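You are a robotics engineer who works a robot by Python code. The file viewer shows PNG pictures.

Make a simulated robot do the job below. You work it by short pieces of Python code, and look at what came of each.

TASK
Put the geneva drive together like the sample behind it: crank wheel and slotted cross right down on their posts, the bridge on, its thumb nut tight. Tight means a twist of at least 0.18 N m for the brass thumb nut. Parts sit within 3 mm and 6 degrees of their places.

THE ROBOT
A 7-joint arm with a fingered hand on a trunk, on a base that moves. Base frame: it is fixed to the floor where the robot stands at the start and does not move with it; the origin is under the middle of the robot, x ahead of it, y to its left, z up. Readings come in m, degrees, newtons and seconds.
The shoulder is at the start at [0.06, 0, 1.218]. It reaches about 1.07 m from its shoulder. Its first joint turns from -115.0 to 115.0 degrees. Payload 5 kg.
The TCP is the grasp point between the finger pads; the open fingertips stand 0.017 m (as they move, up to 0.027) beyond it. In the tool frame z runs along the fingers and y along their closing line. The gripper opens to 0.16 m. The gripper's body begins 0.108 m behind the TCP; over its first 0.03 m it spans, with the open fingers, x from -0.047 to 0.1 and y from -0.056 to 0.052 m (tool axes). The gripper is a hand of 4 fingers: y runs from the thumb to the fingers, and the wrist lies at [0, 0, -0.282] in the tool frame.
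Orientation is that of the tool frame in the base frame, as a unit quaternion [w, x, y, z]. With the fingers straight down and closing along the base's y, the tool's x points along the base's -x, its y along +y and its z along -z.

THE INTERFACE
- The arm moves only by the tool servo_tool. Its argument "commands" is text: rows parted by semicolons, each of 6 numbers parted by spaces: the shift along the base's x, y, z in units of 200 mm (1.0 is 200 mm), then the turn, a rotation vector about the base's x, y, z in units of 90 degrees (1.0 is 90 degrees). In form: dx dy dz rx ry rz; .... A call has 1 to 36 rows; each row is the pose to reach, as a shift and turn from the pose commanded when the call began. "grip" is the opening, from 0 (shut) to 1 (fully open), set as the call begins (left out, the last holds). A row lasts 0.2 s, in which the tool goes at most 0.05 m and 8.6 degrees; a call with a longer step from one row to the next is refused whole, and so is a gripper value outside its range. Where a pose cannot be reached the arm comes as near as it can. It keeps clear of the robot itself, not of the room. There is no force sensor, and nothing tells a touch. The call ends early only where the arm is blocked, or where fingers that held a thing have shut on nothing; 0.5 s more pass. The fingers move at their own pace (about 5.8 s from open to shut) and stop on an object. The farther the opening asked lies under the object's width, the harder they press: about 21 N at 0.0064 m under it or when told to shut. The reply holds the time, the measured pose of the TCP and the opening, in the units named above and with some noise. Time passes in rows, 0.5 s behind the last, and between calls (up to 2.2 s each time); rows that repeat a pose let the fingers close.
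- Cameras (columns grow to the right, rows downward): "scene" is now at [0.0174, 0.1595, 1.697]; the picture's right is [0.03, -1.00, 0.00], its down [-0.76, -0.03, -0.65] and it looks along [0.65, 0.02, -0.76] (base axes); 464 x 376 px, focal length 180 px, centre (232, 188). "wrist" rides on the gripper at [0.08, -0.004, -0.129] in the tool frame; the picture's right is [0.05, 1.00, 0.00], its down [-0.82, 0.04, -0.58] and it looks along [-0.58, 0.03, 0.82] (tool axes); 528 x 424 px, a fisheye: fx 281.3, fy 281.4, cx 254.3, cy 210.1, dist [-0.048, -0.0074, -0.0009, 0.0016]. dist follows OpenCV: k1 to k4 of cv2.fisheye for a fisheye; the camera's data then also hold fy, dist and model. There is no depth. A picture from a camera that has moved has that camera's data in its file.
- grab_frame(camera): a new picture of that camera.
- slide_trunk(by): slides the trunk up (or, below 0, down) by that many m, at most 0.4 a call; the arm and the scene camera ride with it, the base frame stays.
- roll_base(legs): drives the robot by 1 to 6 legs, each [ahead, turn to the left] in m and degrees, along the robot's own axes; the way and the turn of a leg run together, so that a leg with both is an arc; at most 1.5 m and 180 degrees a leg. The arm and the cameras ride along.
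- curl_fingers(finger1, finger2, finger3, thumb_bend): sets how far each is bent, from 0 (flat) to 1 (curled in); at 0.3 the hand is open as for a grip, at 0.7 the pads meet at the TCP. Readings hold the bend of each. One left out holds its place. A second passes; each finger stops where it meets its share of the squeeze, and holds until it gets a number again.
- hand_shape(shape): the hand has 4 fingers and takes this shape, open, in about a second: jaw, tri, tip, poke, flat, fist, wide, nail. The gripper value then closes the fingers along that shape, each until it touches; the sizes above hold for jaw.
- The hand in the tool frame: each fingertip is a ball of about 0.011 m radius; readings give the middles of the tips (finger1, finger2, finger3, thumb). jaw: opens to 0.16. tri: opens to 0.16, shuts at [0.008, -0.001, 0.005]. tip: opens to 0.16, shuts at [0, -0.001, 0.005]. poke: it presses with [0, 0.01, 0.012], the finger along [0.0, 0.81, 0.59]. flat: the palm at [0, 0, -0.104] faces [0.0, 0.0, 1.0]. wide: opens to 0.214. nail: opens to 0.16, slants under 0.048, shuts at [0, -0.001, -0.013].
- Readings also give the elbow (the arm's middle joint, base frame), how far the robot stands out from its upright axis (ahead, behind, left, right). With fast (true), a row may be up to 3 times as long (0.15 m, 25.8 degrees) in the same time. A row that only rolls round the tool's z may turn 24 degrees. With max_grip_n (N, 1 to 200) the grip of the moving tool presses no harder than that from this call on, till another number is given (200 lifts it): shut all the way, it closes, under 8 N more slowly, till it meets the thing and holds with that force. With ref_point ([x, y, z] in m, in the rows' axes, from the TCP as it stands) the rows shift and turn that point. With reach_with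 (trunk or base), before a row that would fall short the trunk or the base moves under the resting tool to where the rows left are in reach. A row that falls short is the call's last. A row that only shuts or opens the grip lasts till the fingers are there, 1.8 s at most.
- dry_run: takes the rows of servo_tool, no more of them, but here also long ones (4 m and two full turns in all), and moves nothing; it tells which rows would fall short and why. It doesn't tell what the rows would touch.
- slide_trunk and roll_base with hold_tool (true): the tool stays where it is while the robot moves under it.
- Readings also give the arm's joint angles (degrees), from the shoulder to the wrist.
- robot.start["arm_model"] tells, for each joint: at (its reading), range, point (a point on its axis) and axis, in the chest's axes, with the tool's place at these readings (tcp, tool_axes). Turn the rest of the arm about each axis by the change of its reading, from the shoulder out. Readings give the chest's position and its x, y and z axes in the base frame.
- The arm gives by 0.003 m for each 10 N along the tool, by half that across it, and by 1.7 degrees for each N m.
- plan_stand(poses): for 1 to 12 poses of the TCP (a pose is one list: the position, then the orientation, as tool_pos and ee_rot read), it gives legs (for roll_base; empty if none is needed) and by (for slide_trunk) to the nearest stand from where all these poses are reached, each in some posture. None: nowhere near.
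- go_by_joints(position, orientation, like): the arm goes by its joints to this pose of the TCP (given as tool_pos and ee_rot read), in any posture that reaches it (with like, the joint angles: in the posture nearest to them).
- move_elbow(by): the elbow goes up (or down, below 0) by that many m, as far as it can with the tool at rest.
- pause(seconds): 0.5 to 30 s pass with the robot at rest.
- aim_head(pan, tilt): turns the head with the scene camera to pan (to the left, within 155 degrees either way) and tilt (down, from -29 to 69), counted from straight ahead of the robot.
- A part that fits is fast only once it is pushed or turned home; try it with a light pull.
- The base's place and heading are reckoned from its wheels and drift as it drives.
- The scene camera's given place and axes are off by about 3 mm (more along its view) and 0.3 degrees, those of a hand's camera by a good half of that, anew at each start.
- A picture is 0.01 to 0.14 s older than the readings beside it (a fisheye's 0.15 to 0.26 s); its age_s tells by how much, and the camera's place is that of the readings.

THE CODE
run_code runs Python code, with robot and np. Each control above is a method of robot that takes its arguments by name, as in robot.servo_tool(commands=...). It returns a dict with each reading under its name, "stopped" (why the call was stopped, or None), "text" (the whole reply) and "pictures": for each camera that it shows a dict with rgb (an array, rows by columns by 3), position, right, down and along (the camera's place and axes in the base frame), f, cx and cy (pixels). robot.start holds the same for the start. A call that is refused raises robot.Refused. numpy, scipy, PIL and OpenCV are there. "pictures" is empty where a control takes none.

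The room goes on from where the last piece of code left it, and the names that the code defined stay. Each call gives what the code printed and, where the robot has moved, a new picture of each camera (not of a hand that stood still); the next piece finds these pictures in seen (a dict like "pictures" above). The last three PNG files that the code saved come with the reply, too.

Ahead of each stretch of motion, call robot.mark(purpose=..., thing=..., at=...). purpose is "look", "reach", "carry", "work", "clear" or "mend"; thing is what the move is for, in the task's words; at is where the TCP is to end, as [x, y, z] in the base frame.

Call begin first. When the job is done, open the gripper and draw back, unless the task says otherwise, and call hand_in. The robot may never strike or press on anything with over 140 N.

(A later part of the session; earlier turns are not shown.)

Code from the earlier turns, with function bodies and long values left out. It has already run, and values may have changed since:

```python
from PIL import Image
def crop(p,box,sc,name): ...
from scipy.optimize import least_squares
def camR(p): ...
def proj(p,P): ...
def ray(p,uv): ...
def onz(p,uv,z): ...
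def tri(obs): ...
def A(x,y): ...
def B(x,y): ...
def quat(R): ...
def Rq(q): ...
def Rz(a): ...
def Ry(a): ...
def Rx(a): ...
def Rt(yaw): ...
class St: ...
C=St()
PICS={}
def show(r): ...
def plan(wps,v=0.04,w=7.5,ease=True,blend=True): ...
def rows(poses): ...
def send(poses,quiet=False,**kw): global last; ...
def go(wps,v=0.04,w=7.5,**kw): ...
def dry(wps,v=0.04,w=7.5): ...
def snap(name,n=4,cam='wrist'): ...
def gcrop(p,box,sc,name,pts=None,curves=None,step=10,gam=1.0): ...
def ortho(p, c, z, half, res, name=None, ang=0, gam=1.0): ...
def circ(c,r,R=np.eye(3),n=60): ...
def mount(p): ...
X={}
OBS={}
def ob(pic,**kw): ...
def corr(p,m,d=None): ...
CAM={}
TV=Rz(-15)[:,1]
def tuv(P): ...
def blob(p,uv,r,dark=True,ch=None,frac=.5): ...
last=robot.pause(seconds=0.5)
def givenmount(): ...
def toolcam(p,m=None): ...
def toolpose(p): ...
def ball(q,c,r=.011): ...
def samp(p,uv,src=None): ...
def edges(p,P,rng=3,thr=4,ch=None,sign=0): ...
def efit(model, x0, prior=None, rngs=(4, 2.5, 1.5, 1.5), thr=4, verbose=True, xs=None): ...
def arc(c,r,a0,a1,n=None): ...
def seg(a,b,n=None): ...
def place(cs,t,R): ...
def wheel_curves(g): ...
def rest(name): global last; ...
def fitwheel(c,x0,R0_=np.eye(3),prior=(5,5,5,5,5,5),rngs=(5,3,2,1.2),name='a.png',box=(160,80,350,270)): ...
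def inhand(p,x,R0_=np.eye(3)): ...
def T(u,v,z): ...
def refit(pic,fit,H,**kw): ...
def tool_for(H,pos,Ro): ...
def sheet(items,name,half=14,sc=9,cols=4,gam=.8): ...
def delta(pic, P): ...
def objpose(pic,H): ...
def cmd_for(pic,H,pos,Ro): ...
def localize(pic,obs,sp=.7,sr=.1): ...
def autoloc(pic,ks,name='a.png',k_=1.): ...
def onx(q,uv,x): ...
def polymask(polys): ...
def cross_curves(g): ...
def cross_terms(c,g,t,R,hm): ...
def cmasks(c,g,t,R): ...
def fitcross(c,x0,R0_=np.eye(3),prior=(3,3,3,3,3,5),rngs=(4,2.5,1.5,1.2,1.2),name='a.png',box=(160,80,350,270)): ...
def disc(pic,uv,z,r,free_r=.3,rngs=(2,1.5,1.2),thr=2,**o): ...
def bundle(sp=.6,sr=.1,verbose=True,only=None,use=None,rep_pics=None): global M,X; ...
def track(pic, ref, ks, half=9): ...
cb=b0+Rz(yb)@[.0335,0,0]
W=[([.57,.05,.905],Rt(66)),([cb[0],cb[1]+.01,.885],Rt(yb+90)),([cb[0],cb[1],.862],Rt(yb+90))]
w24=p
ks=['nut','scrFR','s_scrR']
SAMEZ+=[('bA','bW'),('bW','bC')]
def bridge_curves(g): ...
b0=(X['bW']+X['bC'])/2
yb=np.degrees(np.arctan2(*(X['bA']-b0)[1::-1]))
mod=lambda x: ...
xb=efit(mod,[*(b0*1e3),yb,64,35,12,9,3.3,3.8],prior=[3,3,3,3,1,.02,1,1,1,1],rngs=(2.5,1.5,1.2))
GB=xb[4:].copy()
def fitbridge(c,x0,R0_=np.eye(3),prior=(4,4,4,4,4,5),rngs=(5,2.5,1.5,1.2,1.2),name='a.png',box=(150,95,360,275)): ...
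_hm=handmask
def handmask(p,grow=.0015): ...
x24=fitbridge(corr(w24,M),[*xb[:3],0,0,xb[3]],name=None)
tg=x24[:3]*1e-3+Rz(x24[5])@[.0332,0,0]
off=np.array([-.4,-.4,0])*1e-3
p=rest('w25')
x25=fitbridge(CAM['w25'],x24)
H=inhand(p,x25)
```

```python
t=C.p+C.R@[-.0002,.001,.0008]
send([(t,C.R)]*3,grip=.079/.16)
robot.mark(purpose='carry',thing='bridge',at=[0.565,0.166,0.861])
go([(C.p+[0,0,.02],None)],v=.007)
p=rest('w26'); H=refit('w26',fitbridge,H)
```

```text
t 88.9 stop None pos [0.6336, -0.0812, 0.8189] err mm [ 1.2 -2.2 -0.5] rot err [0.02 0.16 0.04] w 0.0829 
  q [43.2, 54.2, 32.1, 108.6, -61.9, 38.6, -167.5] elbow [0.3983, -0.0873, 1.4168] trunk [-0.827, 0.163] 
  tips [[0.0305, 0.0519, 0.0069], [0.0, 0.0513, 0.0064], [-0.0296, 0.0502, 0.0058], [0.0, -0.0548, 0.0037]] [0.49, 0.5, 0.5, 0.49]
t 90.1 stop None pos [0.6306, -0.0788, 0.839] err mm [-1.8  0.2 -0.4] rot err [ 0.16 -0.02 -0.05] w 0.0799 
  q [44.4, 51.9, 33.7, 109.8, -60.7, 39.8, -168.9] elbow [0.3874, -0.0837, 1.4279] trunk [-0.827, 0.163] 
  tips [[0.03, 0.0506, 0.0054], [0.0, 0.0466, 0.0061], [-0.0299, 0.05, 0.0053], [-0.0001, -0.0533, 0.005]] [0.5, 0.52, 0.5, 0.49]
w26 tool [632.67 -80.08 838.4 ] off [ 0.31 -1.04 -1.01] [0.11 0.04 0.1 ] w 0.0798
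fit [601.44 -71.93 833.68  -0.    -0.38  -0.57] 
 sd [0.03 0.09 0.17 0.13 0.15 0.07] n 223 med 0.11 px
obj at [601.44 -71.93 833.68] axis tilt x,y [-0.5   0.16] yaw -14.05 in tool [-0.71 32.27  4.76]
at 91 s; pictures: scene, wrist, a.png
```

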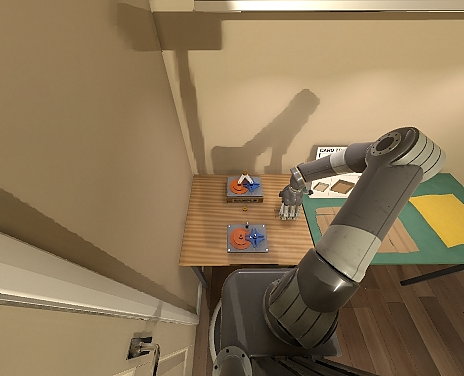

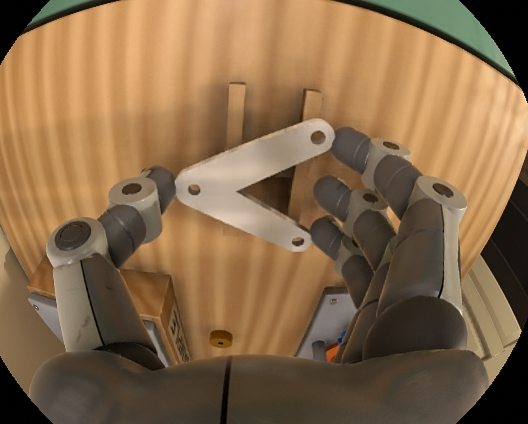

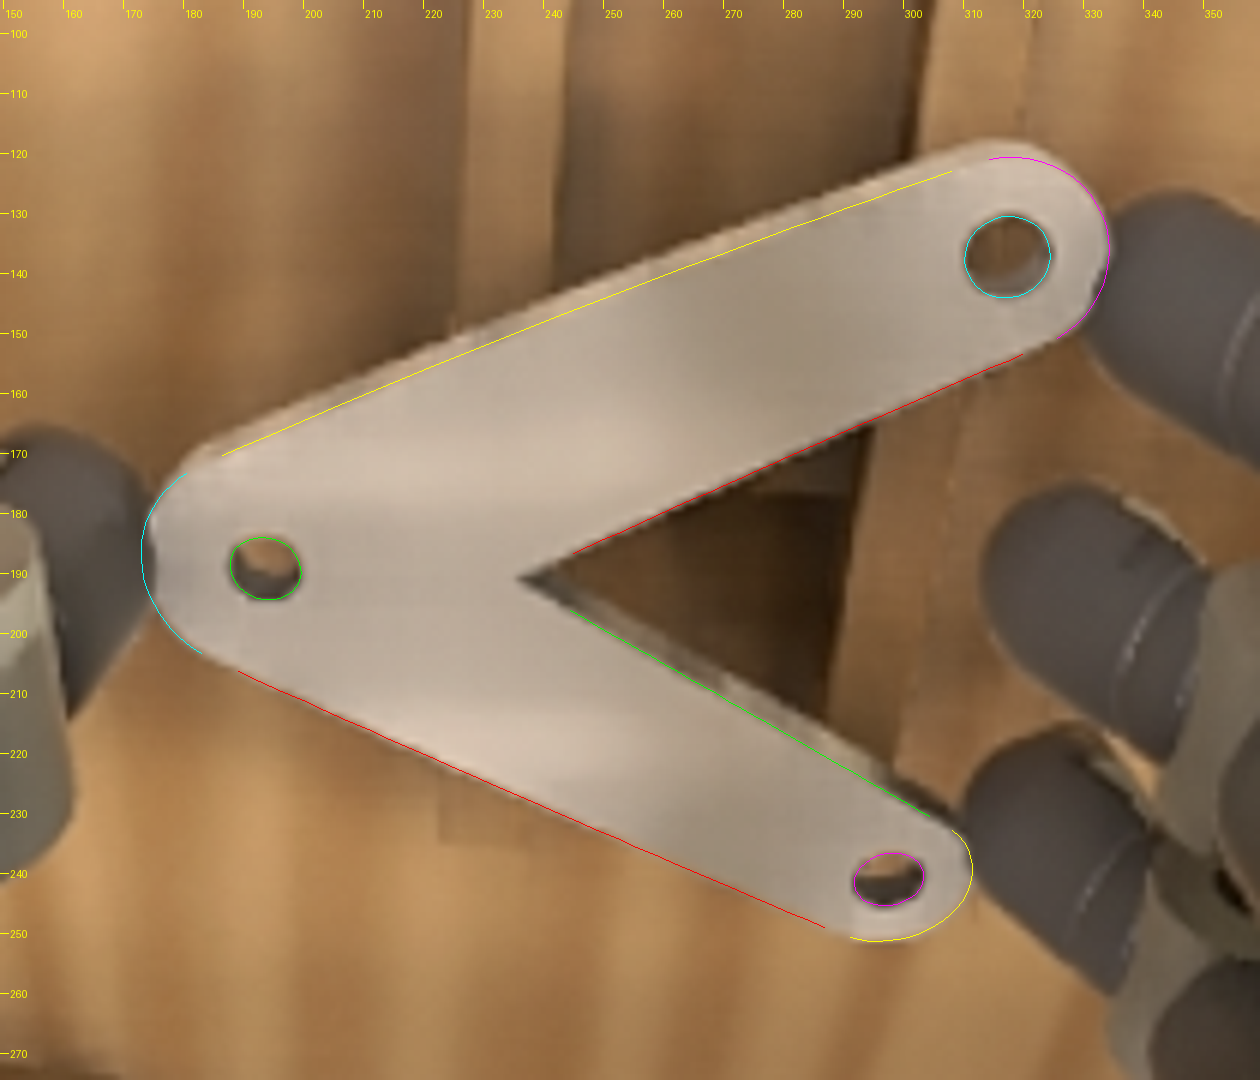

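```python
def bridge_goal():
    Q=np.array([X['stud'],X['postW'],X['postC']])[:,:2]; Pm=np.array([[GB[0],0],[0,GB[1]],[0,-GB[1]]])*1e-3
    f=lambda x:(Pm@Rz(x[2])[:2,:2].T+x[:2]-Q).ravel()*1e3
    so=least_squares(f,[.53,.17,-14.7]); return so.x,so.fun
g,e=bridge_goal(); print(g,e)
t,R=tool_for(H,np.array([g[0],g[1],.879])-TV*.036,Rz(g[2]))
W=[(C.p+[-.004,.012,.035],None),(t-TV*.09+[0.01,0,.012],R),(t+[.0005,0,.0008],R)]
go(W,v=.025)
p=rest('w27'); H=refit('w27',fitbridge,H,name=None)
ks=['postC','stud','scrNR','scrFR','nut','postW','scrFL','s_scrR']
sheet([('w27',proj(CAM['w27'],X[k])[0],k) for k in ks],'a.png',half=12,cols=4,sc=13)
```

```text
[  0.5326   0.1741 -14.6433] [-0.0416 -0.0179  0.0096  0.0667  0.032  -0.0488]
t 93.4 stop None pos [0.553, 0.1306, 0.8828] err mm [-2.  -0.2 -1.4] rot err [ 0.19 -0.02 -0.12] w 0.0799 
  q [27.0, 35.1, 35.4, 136.5, -61.4, 27.6, -132.6] elbow [0.405, 0.0357, 1.5187] trunk [-0.827, 0.163] 
  tips [[0.03, 0.0506, 0.0054], [0.0005, 0.0473, 0.0062], [-0.0298, 0.0502, 0.0066], [-0.0001, -0.0533, 0.005]] [0.5, 0.52, 0.51, 0.49]
w27 tool [553.75 130.97 883.14] off [-1.23  0.14 -1.09] [ 0.33  0.13 -0.03] w 0.0799
fit [522.59 139.45 879.03  -0.2    0.17   0.02] 
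 sd [0.03 0.09 0.17 0.13 0.14 0.07] n 225 med 0.11 px
obj at [522.59 139.45 879.03] axis tilt x,y [ 0.34 -0.18] yaw -14.66 in tool [-0.68 32.23  4.56]
at 94 s; pictures: scene, wrist, a.png
```

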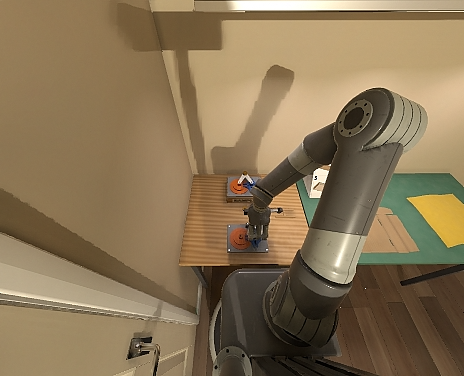

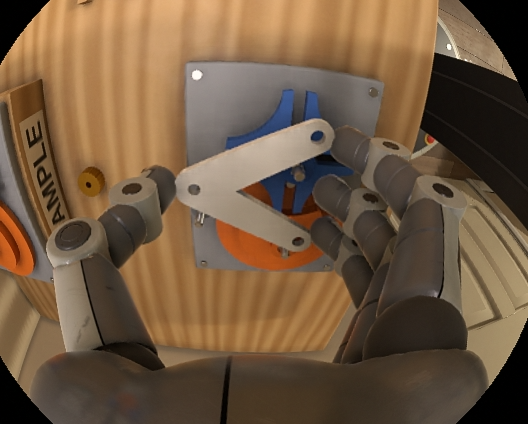

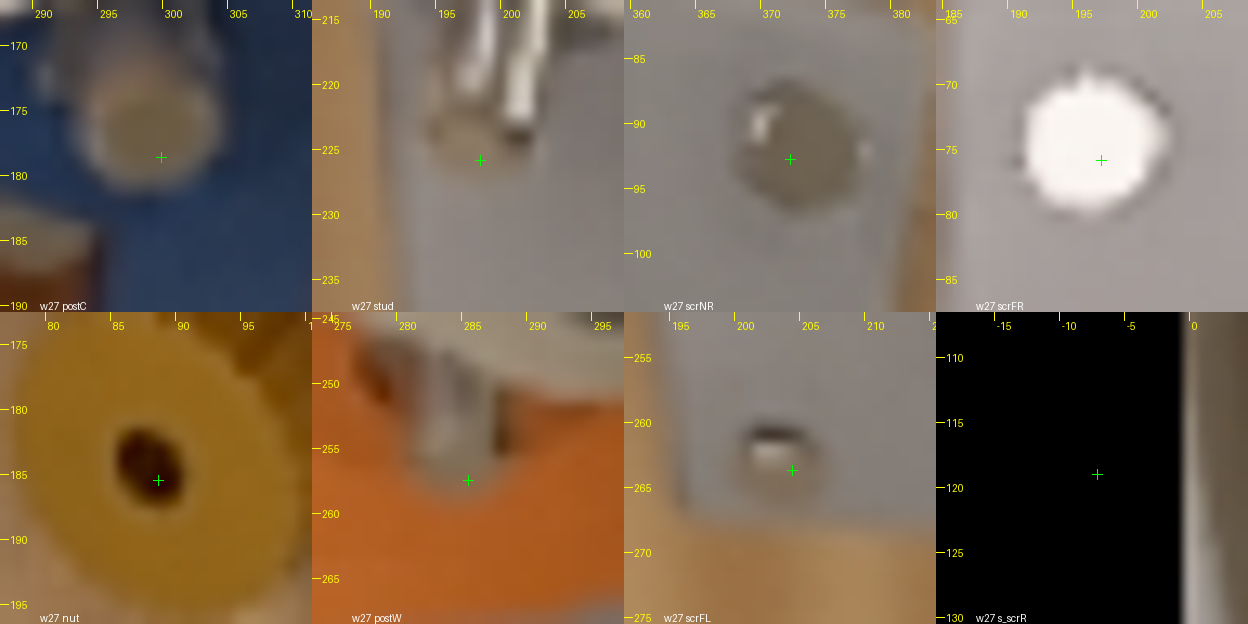

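```python
w27=PICS['w27']
ob('w27',postC=(298.4,177.0),stud=(197.7,224.4),scrNR=(372.9,91.7),scrFR=(196.4,74.5),nut=blob(w27,(88,184.4),6),postW=(284.9,256.6),scrFL=(203.3,263.7))
bundle(only=['nut','postW','postC','stud'],rep_pics=['w24','w27'])
H=refit('w27',fitbridge,H,name=None); g,e=bridge_goal(); print(g,e)
def holes(pic,H):
    P,R=objpose(pic,H)
    for k,q in(('stud',[GB[0],0,-6]),('postW',[0,GB[1],-6]),('postC',[0,-GB[1],-6])): print(' hole -',k,np.round((P-X[k])*1e3+R@q,2))
t,R=cmd_for('w27',H,[g[0],g[1],X['stud'][2]+.009],Rz(g[2]))
go([(t+[0,0,.002]-TV*.004,R),(t,R)],v=.012)
p=rest('w28'); H=refit('w28',fitbridge,H,name='b.png')
LK=['scrNR','scrFR','nut','scrFL']
localize('w28',track('w28','w27',LK,half=7)); holes('w28',H)
sheet([('w28',OBS[k]['w28'],k) for k in LK],'a.png',half=12,cols=4,sc=13)
```

```text
mount [ 1.8234 -0.3734 -0.4594 -0.0049 -0.0375 -0.0954]
w24 d [-0.09 -0.29  0.75  0.05  0.07 -0.08] rms 0.15 {}
w27 d [ 0.43  0.58  0.79 -0.    0.01 -0.06] rms 0.28 {'postC': [0.7, 0.0]}
nut [709.32 132.2  812.22] [0.4 0.4 2. ]
postW [541.72 207.72 857.96] [0.5 0.5 2. ]
stud [594.9  157.7  866.49] [0.5 0.4 2. ]
postC [524.11 140.   857.92] [0.5 0.5 2. ]
fit [522.8  139.36 879.16   0.01   0.     0.04] 
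 sd [0.03 0.09 0.17 0.13 0.14 0.07] n 225 med 0.11 px
obj at [522.8  139.36 879.16] axis tilt x,y [ 0.35 -0.19] yaw -14.62 in tool [-0.64 32.01  4.43]
[  0.5329   0.1739 -14.5969] [-0.0018  0.0142  0.015  -0.0008 -0.0133 -0.0133]
t 95.1 stop None pos [0.5639, 0.1642, 0.8801] err mm [-1.4 -0.1 -1. ] rot err [ 0.34 -0.02  0.  ] w 0.0799 
  q [21.2, 35.7, 35.1, 135.6, -62.0, 27.5, -126.8] elbow [0.4211, 0.0536, 1.5118] trunk [-0.827, 0.163] 
  tips [[0.03, 0.0506, 0.0054], [0.0005, 0.0473, 0.0062], [-0.0298, 0.0502, 0.0066], [-0.0001, -0.0533, 0.005]] [0.5, 0.52, 0.51, 0.49]
w28 tool [565.05 165.14 880.66] off [-0.28  0.8  -0.42] [ 0.37 -0.08  0.05] w 0.0799
fit [534.11 173.53 876.23   0.05  -0.11  -0.02] 
 sd [0.03 0.1  0.18 0.14 0.16 0.08] n 213 med 0.12 px
obj at [534.11 173.53 876.23] axis tilt x,y [-0.29 -0.06] yaw -14.59 in tool [-0.67 32.03  4.57]
scrNR match 0.87780946
scrFL match 0.77064407
loc w28 [ 0.24 -0.06 -0.08  0.07 -0.07  0.07] {'scrNR': [0.13, -0.1], 'scrFR': [0.21, 0.14], 'nut': [-0.08, 0.22], 'scrFL': [-0.33, -0.33]}
 hole - stud [ 1.1  -0.58  3.98]
 hole - postW [ 1.19 -0.52 12.23]
 hole - postC [ 1.06 -0.5  12.19]
at 96 s; pictures: scene, wrist, b.png, a.png
```

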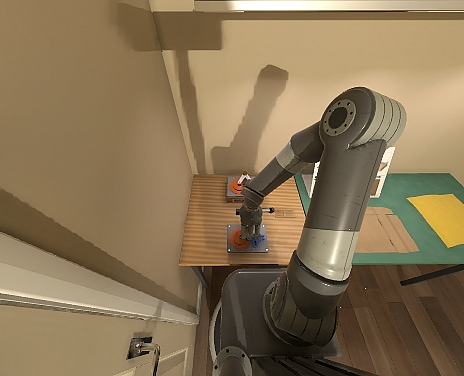

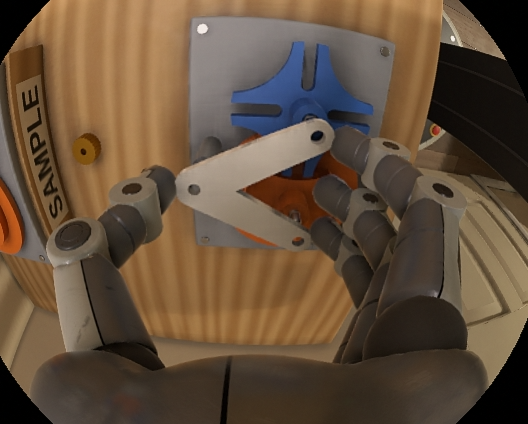

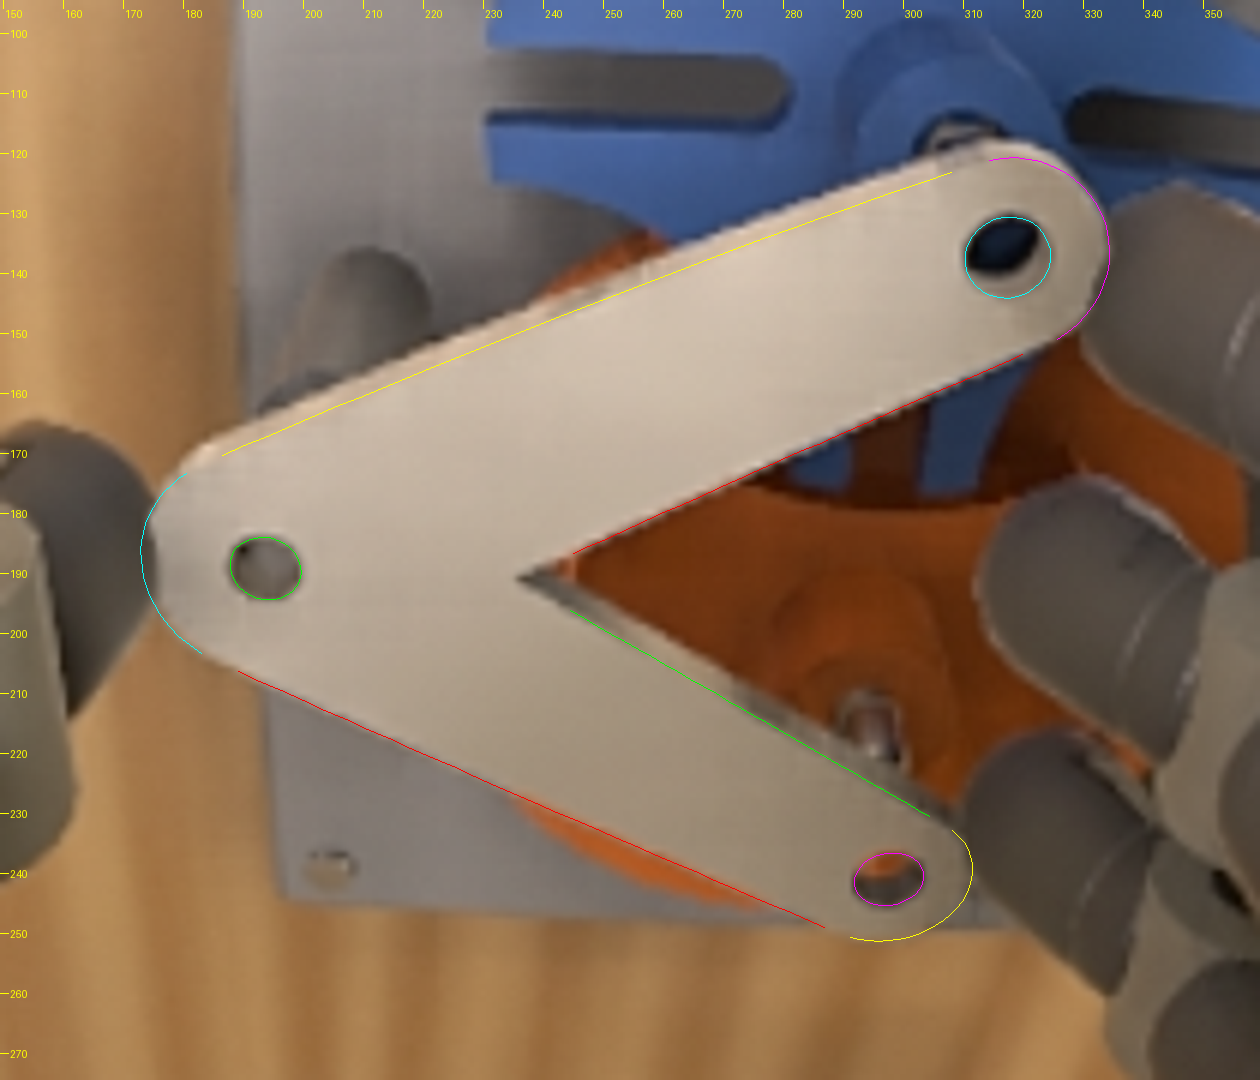

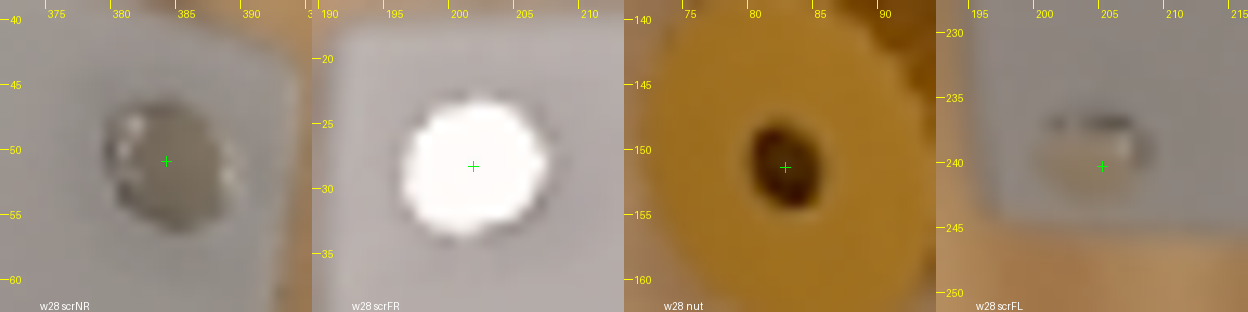

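```python
ob('w28',scrFL=(204.2,240.1)); localize('w28',{k:OBS[k]['w28'] for k in LK}); holes('w28',H)
P,R=objpose('w28',H); c0=C.p+[g[0]-P[0],g[1]-P[1],0]
send([(c0+[0,0,z*1e-3],C.R) for z in(-1.5,-3,-4.2,-5.5)])
p=rest('w29'); H1=refit('w29',fitbridge,H,name='b.png')
localize('w29',track('w29','w28',LK,half=7)); holes('w29',H1)
```

```text
loc w28 [ 0.45 -0.08 -0.04  0.07 -0.02 -0.02] {'scrNR': [-0.01, 0.07], 'scrFR': [0.01, 0.07], 'nut': [-0.39, -0.03], 'scrFL': [0.31, -0.15]}
 hole - stud [ 0.81 -0.46  3.95]
 hole - postW [ 0.81 -0.49 12.19]
 hole - postC [ 0.8  -0.51 12.14]
t 96.6 stop None pos [0.5648, 0.1651, 0.8754] err mm [ 0.2  0.3 -0.2] rot err [ 0.32 -0.18 -0.  ] w 0.0799 
  q [20.3, 36.3, 33.9, 135.6, -63.1, 26.5, -125.4] elbow [0.4258, 0.0553, 1.5105] trunk [-0.827, 0.163] 
  tips [[0.03, 0.0506, 0.0054], [0.0005, 0.0473, 0.0062], [-0.0298, 0.0502, 0.0066], [-0.0001, -0.0533, 0.005]] [0.5, 0.52, 0.51, 0.49]
w29 tool [564.91 164.55 874.82] off [ 0.35 -0.28 -0.75] [ 0.33 -0.12  0.02] w 0.0799
fit [533.97 173.07 870.22   0.12  -0.12  -0.06] 
 sd [0.03 0.1  0.18 0.14 0.16 0.08] n 226 med 0.13 px
obj at [533.97 173.07 870.22] axis tilt x,y [-0.49 -0.11] yaw -14.68 in tool [-0.78 32.06  4.71]
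scrNR match 0.88514477
scrFL match 0.66338634
loc w29 [ 1.12  0.01 -0.1   0.04  0.01 -0.02] {'scrNR': [0.03, -0.02], 'scrFR': [0.1, 0.07], 'nut': [-0.21, 0.08], 'scrFL': [0.07, -0.16]}
 hole - stud [-0.08 -0.77 -1.75]
 hole - postW [-0.01 -0.73  6.39]
 hole - postC [-0.11 -0.72  6.2 ]
at 97 s; pictures: scene, wrist, b.png
```

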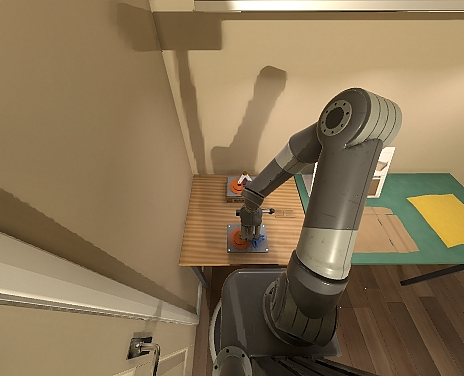

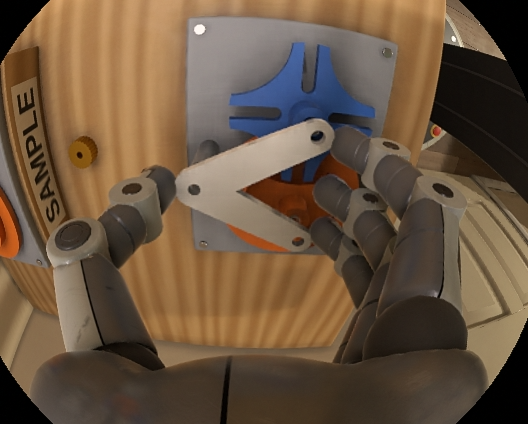

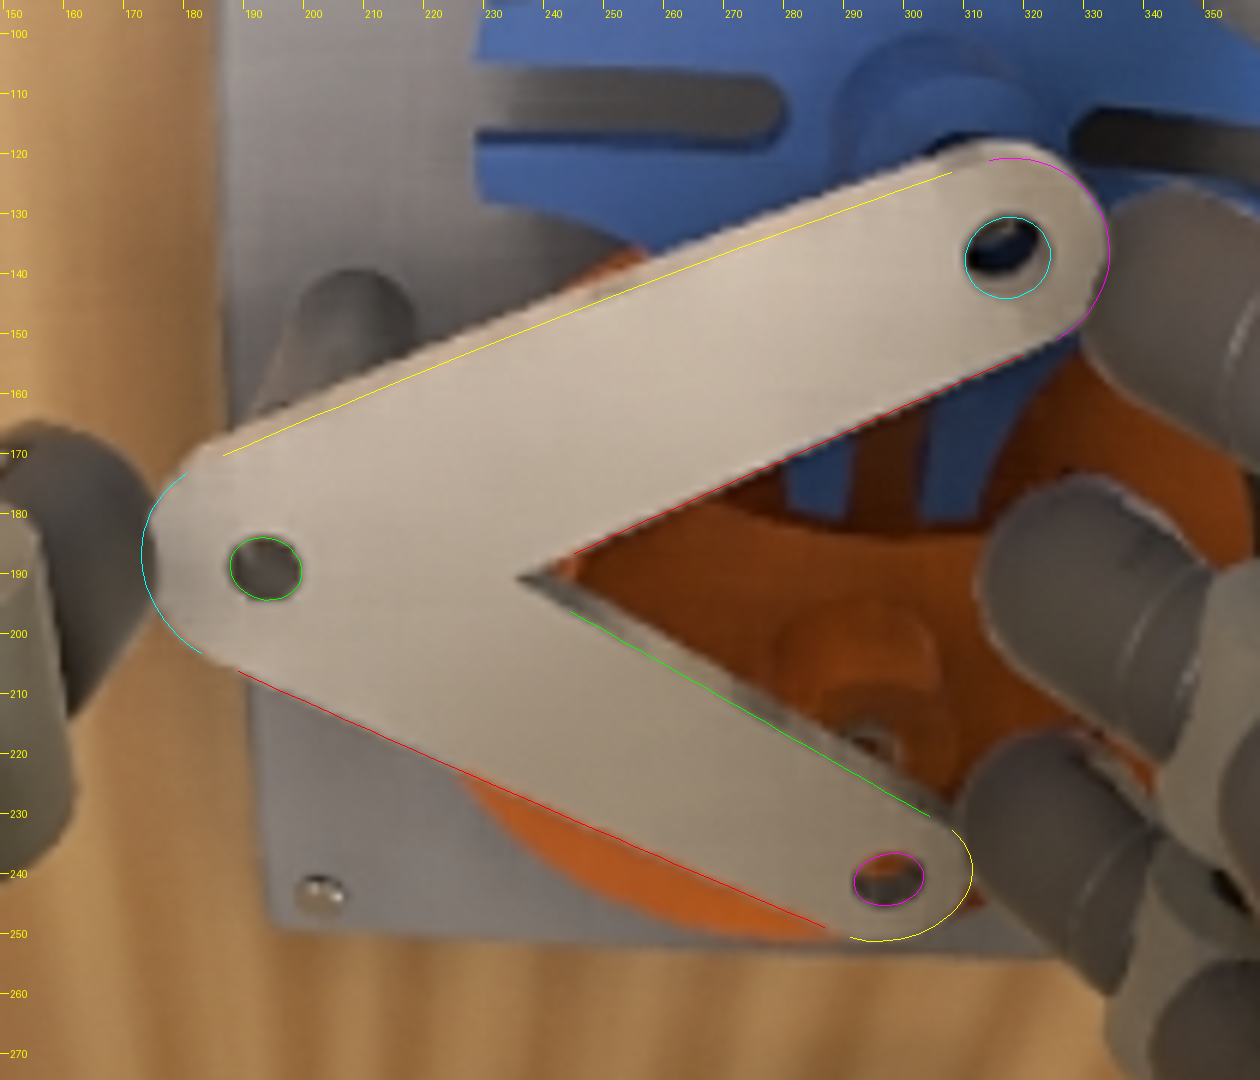

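```python
H=H1; P,R=objpose('w29',H); c0=C.p+[g[0]-P[0],g[1]-P[1],0]
send([(c0+[0,0,z*1e-3],C.R) for z in(-2,-4.2,-5.6,-6.8,-8.2)])
p=rest('w30'); H1=refit('w30',fitbridge,H,name='b.png')
localize('w30',track('w30','w29',LK,half=7)); holes('w30',H1)
```

```text
t 98.4 stop None pos [0.5633, 0.1637, 0.8659] err mm [-1.4 -1.9 -1.5] rot err [ 0.41 -0.11 -0.  ] w 0.0799 
  q [18.8, 37.3, 32.2, 135.5, -64.6, 25.3, -123.3] elbow [0.4303, 0.0553, 1.5047] trunk [-0.827, 0.163] 
  tips [[0.03, 0.0506, 0.0054], [0.0005, 0.0473, 0.0062], [-0.0298, 0.0502, 0.0066], [-0.0001, -0.0533, 0.005]] [0.5, 0.52, 0.5, 0.49]
w30 tool [564.7  165.04 866.26] off [ 0.02 -0.52 -1.11] [ 0.24 -0.01 -0.02] w 0.0799
fit [533.77 173.37 862.05  -0.24   0.21   0.07] 
 sd [0.03 0.11 0.2  0.15 0.15 0.07] n 216 med 0.12 px
obj at [533.77 173.37 862.05] axis tilt x,y [-0.11  0.16] yaw -14.65 in tool [-0.59 32.01  4.37]
scrNR match 0.8972074
scrFL match 0.6151544
loc w30 [ 1.39  0.1  -0.02  0.06  0.02 -0.09] {'scrNR': [-0.04, 0.08], 'scrFR': [0.02, 0.01], 'nut': [-0.45, 0.04], 'scrFL': [0.49, -0.18]}
 hole - stud [ -0.55  -0.3  -10.26]
 hole - postW [-0.56 -0.34 -2.05]
 hole - postC [-0.55 -0.37 -1.79]
at 99 s; pictures: scene, wrist, b.png
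```

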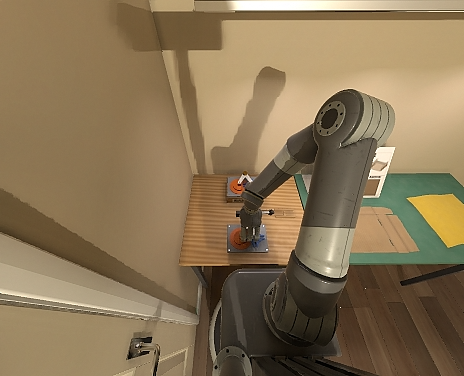

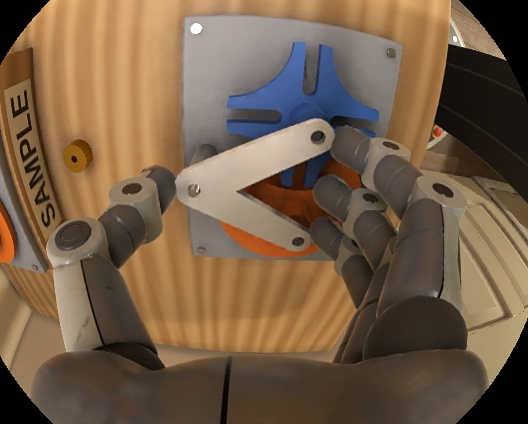

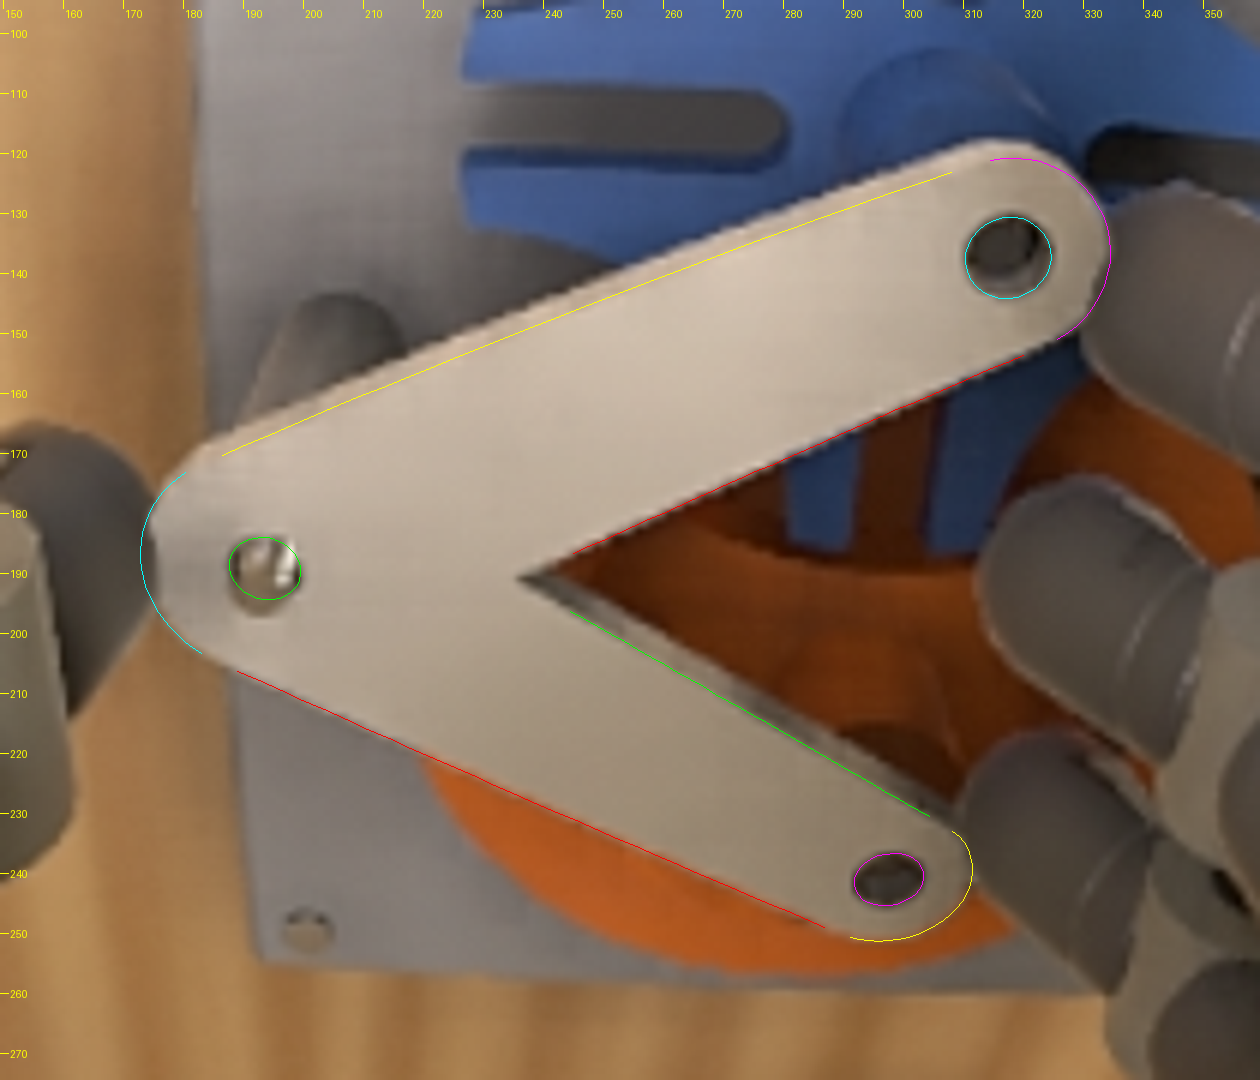

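```python
c0=C.p+[.0004,.0002,0]
send([(c0+[0,0,z*1e-3],C.R) for z in(-2,-4,-5)])
robot.mark(purpose='clear',thing='bridge',at=(C.p+[0,0,.04]).tolist())
send([(C.p,C.R)],grip=.094/.16)
go([(C.p+[0,0,.035],None)],v=.015)
p=rest('w31'); localize('w31',track('w31','w28',['scrNR','scrFR','nut'],half=7))
x31=fitbridge(CAM['w31'],[g[0]*1e3,g[1]*1e3,856,0,0,g[2]],box=(160,40,370,260))
def nut_terms(c,t,R,g,hm=None,o={}):
    r,h,rh=g; d=R.T@(c['position']*1e3-t); a=np.degrees(np.arctan2(d[1],d[0]))
    cs=place([arc((0,0,0),rh,0,360,24),arc((0,0,0),r,0,360,70),arc((0,0,-h),r,a-65,a+65,26)],t,R)
    return [(c,k,dict(o,**({'mask':hm} if hm else {}))) for k in cs]
NP=['w27','w28','w30','w31','w7','w8','w24']
mod=lambda x:sum([nut_terms(CAM[n],x[:3],np.eye(3),x[3:]) for n in NP],[])
xn=efit(mod,[*(X['nut']*1e3),12.5,11,2.7],rngs=(3,2,1.5))
S=Image.new('RGB',(1200,800))
for i,n in enumerate(NP[:5]+['w24']):
    u,v=np.round(proj(CAM[n],X['nut']-[0,0,.005])[0]).astype(int)
    S.paste(gcrop(CAM[n],(u-20,v-20,u+20,v+20),10,None,curves=[proj(CAM[n],k[1]) for k in nut_terms(CAM[n],xn[:3],np.eye(3),xn[3:])],gam=.7),(400*(i%3),400*(i//3)))
S.save('b.png')
```

```text
t 99.7 stop None pos [0.5636, 0.1652, 0.8619] err mm [-1.5 -0.6 -0.5] rot err [ 0.27  0.07 -0.09] w 0.0799 
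  q [17.9, 38.0, 31.1, 135.2, -65.4, 24.7, -122.1] elbow [0.4362, 0.0585, 1.4993] trunk [-0.827, 0.163] 
  tips [[0.0302, 0.0507, 0.0076], [0.0005, 0.0473, 0.0062], [-0.0298, 0.0502, 0.0066], [-0.0001, -0.0533, 0.005]] [0.5, 0.52, 0.5, 0.49]
t 100.9 stop None pos [0.5638, 0.1651, 0.8621] err mm [-1.3 -0.7 -0.3] rot err [ 0.18 -0.   -0.09] w 0.093 
  q [17.8, 38.0, 31.1, 135.2, -65.5, 24.7, -122.1] elbow [0.4362, 0.0585, 1.4993] trunk [-0.827, 0.163] 
  tips [[0.0303, 0.0569, 0.0075], [-0.0005, 0.0569, 0.0057], [-0.0304, 0.0569, 0.0069], [0.0004, -0.0585, 0.0033]] [0.47, 0.47, 0.47, 0.47]
t 102.1 stop None pos [0.5631, 0.1648, 0.8963] err mm [-2.  -1.  -1.1] rot err [ 0.18 -0.   -0.09] w 0.0931 
  q [23.8, 33.6, 38.1, 136.3, -59.3, 29.3, -130.0] elbow [0.4058, 0.0527, 1.5223] trunk [-0.827, 0.163] 
  tips [[0.0303, 0.0569, 0.0075], [-0.0005, 0.0569, 0.0057], [-0.0304, 0.0569, 0.0069], [0.0004, -0.0585, 0.0033]] [0.47, 0.47, 0.47, 0.47]
w31 tool [563.45 166.26 895.15] off [-1.62  0.5  -2.23] [ 0.28 -0.09  0.07] w 0.0931
loc w31 [ 0.63 -0.24 -1.01  0.01 -0.04 -0.01] {'scrNR': [-0.04, -0.05], 'scrFR': [0.2, -0.03], 'nut': [-0.17, 0.07]}
fit [532.6  173.56 853.46  -0.24   0.19 -14.59] 
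 sd [0.04 0.1  0.24 0.16 0.25 0.09] n 241 med 0.15 px
fit [709.31 132.22 811.99  13.3   11.78   3.04] 
 sd [0.04 0.02 0.05 0.02 0.07 0.03] n 828 med 0.15 px
at 103 s; pictures: scene, wrist, a.png, b.png
```

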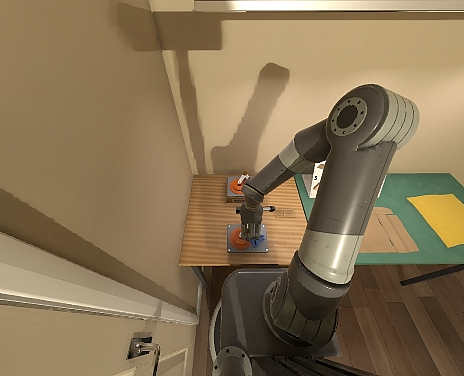

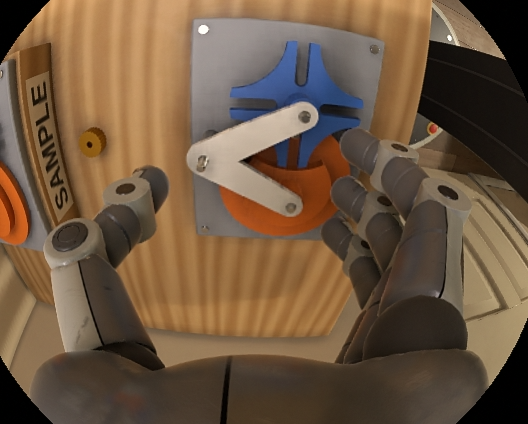

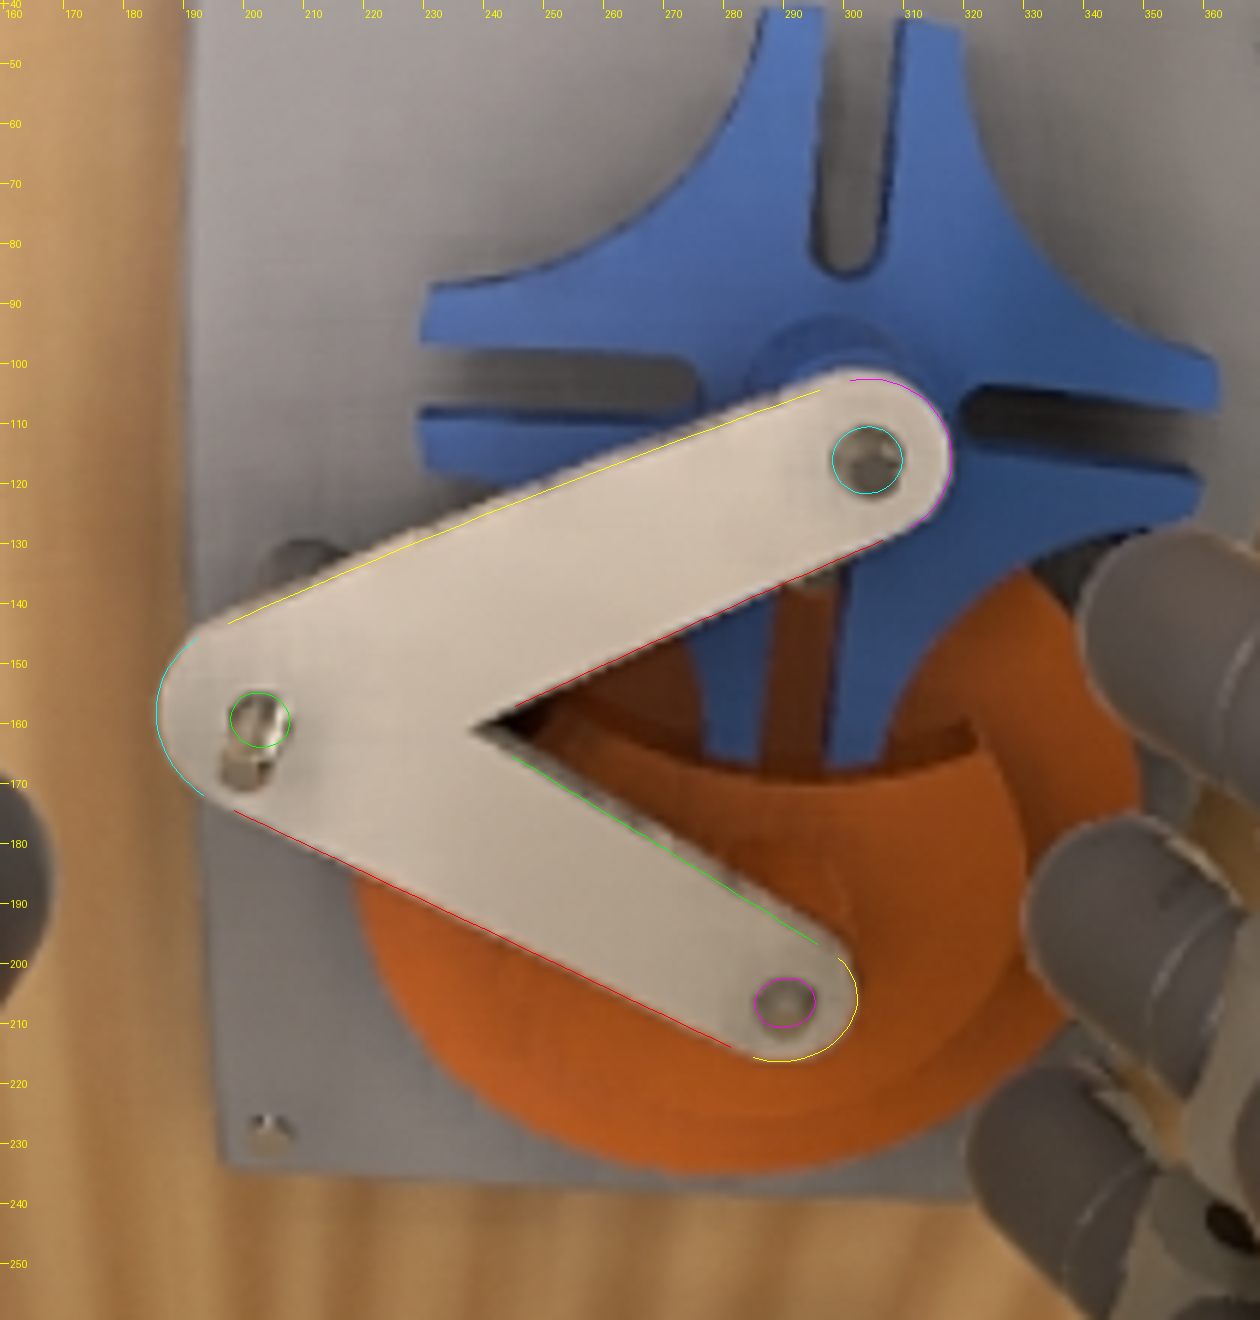

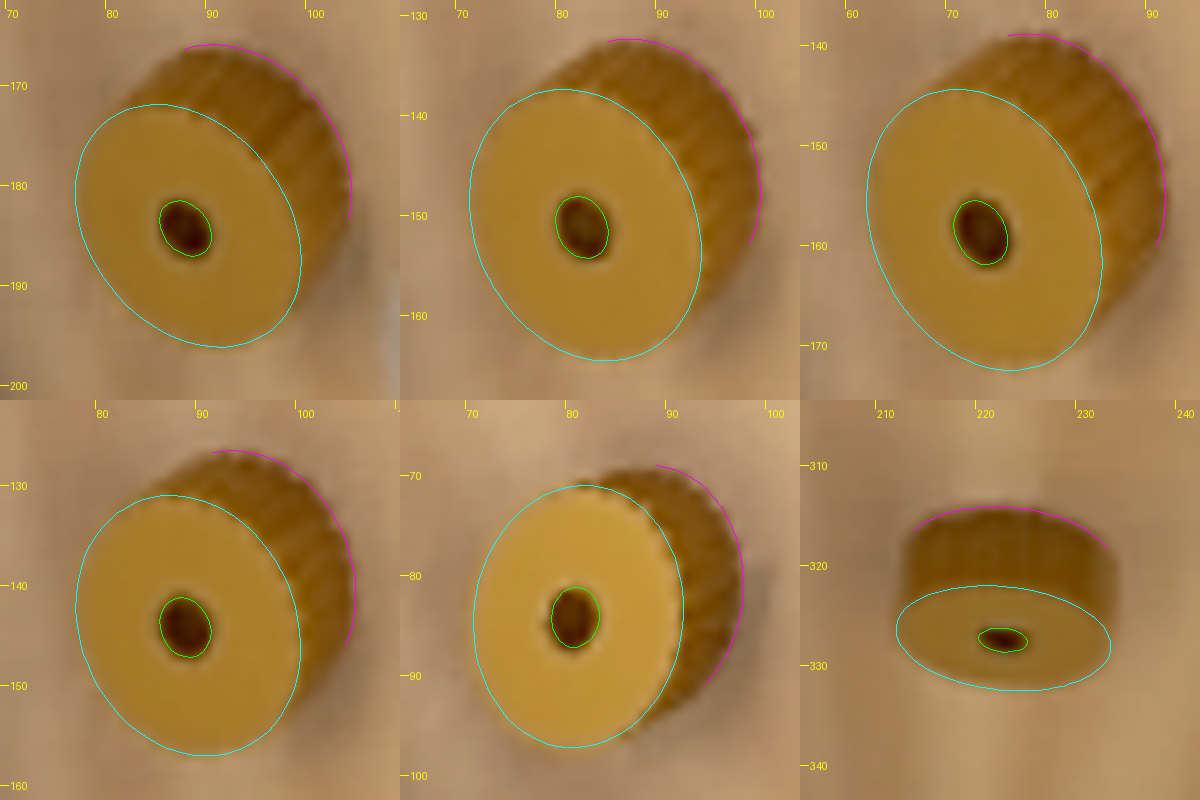

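```python
GN=xn[3:].copy()
robot.mark(purpose='reach',thing='brass thumb nut',at=[.709,.132,.818])
last=robot.hand_shape(shape='tip'); show(last)
W=[([.60,.155,.905],Rt(35)),([.66,.14,.90],Rt(10)),([.705,.133,.885],Rt(4)),([.7097,.1325,.855],Rt(4))]
dry(W,v=.013,w=5); print(len(plan(W,v=.013,w=5)))
print('block',tuv(onz(CAM['w31'],(50,44),.8003)),tuv(onz(CAM['w31'],(78,214),.8003)))
```

```text
t 103.5 stop None pos [0.5633, 0.1652, 0.8959] err mm [-1.8 -0.6 -1.5] rot err [ 0.27  0.07 -0.09] w 0.1585 
  q [23.8, 33.7, 38.1, 136.2, -59.3, 29.4, -130.1] elbow [0.4048, 0.0537, 1.5194] trunk [-0.827, 0.163] 
  tips [[0.0301, 0.123, -0.0129], [0.0, 0.0895, 0.0063], [-0.0306, 0.121, -0.0127], [0.0003, -0.0904, 0.0052]] [0.03, 0.3, 0.05, 0.31]
every row is in reach
fingertips at the last pose, as now bent (base frame): [[0.671, 0.252, 0.867], [0.703, 0.222, 0.848], [0.731, 0.255, 0.866], [0.715, 0.042, 0.849]]
21
block [0.6986 0.2051 0.8003] [0.6995 0.4035 0.8003]
at 103 s; pictures: scene, wrist
```

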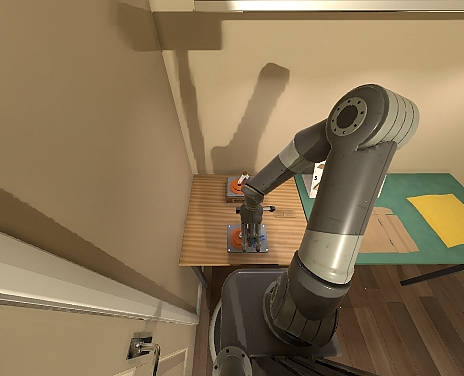

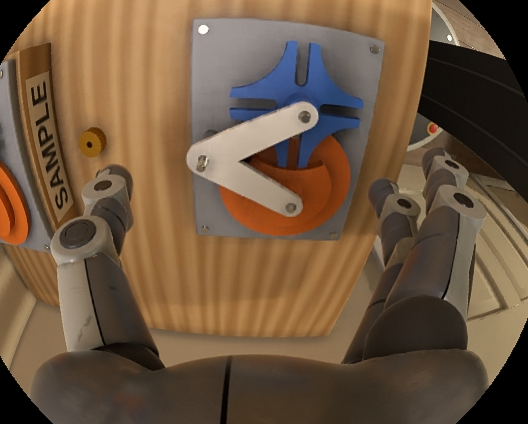

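```python
W=[([.60,.155,.905],Rt(33)),([.66,.14,.90],Rt(4)),([.705,.133,.885],Rt(-2)),([.7097,.1325,.852],Rt(-2))]
go(W,v=.013,w=5,grip=.04/.16)
p=rest('w32')
def fitnut(c,x0,R0_=np.eye(3),prior=(3,3,3,4,4,.01),rngs=(5,2.5,1.5,1.2,1.2),name='a.png',box=None):
    RR=lambda x:R0_@Rx(x[3])@Ry(x[4])@Rz(x[5]); hm=polymask(handmask(c,.001))
    f=lambda x:nut_terms(c,x[:3],RR(x),GN,hm)
    x=efit(f,x0,prior=prior,rngs=rngs,thr=2.5)
    if name:
        u,v=np.round(proj(c,x[:3]*1e-3)[0]).astype(int)
        gcrop(c,box or(u-55,v-45,u+55,v+40),10,name,curves=[proj(c,k[1]) for k in f(x)],gam=.7)
    return x
c=CAM['w32']; x0=onz(c,blob(p,proj(c,X['nut'])[0],7),.812)*1e3
x=efit(lambda x:nut_terms(c,x[:3],np.eye(3),x[3:]),[*x0,*GN],prior=[2,2,.01,1,1,1],thr=2.5)
x32=fitnut(c,[*x0,0,0,0],prior=(3,3,.3,.01,.01,.01))
```

```text
t 108.3 stop None pos [0.7081, 0.1314, 0.8505] err mm [-1.6 -1.1 -1.5] rot err [ 0.11 -0.12  0.17] w 0.0379 
  q [9.4, 46.8, 22.1, 109.4, -41.6, 34.7, -76.6] elbow [0.489, 0.0758, 1.4555] trunk [-0.827, 0.163] 
  tips [[0.0301, 0.1251, -0.015], [0.0004, 0.0294, 0.0058], [-0.0299, 0.1251, -0.0144], [-0.0003, -0.0329, 0.0054]] [0.02, 0.6, 0.01, 0.61]
w32 tool [709.3  131.   850.16] off [-0.4  -1.5  -1.84] [ 0.18 -0.21  0.18] w 0.0379
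fit [709.01 130.98 812.    13.3   11.87   3.24] 
 sd [0.04 0.03 0.01 0.03 0.22 0.05] n 123 med 0.12 px
fit [708.99 130.98 812.06  -0.     0.     0.  ] 
 sd [0.11 0.04 0.23 0.01 0.01 0.01] n 125 med 0.17 px
at 109 s; pictures: scene, wrist, a.png
```

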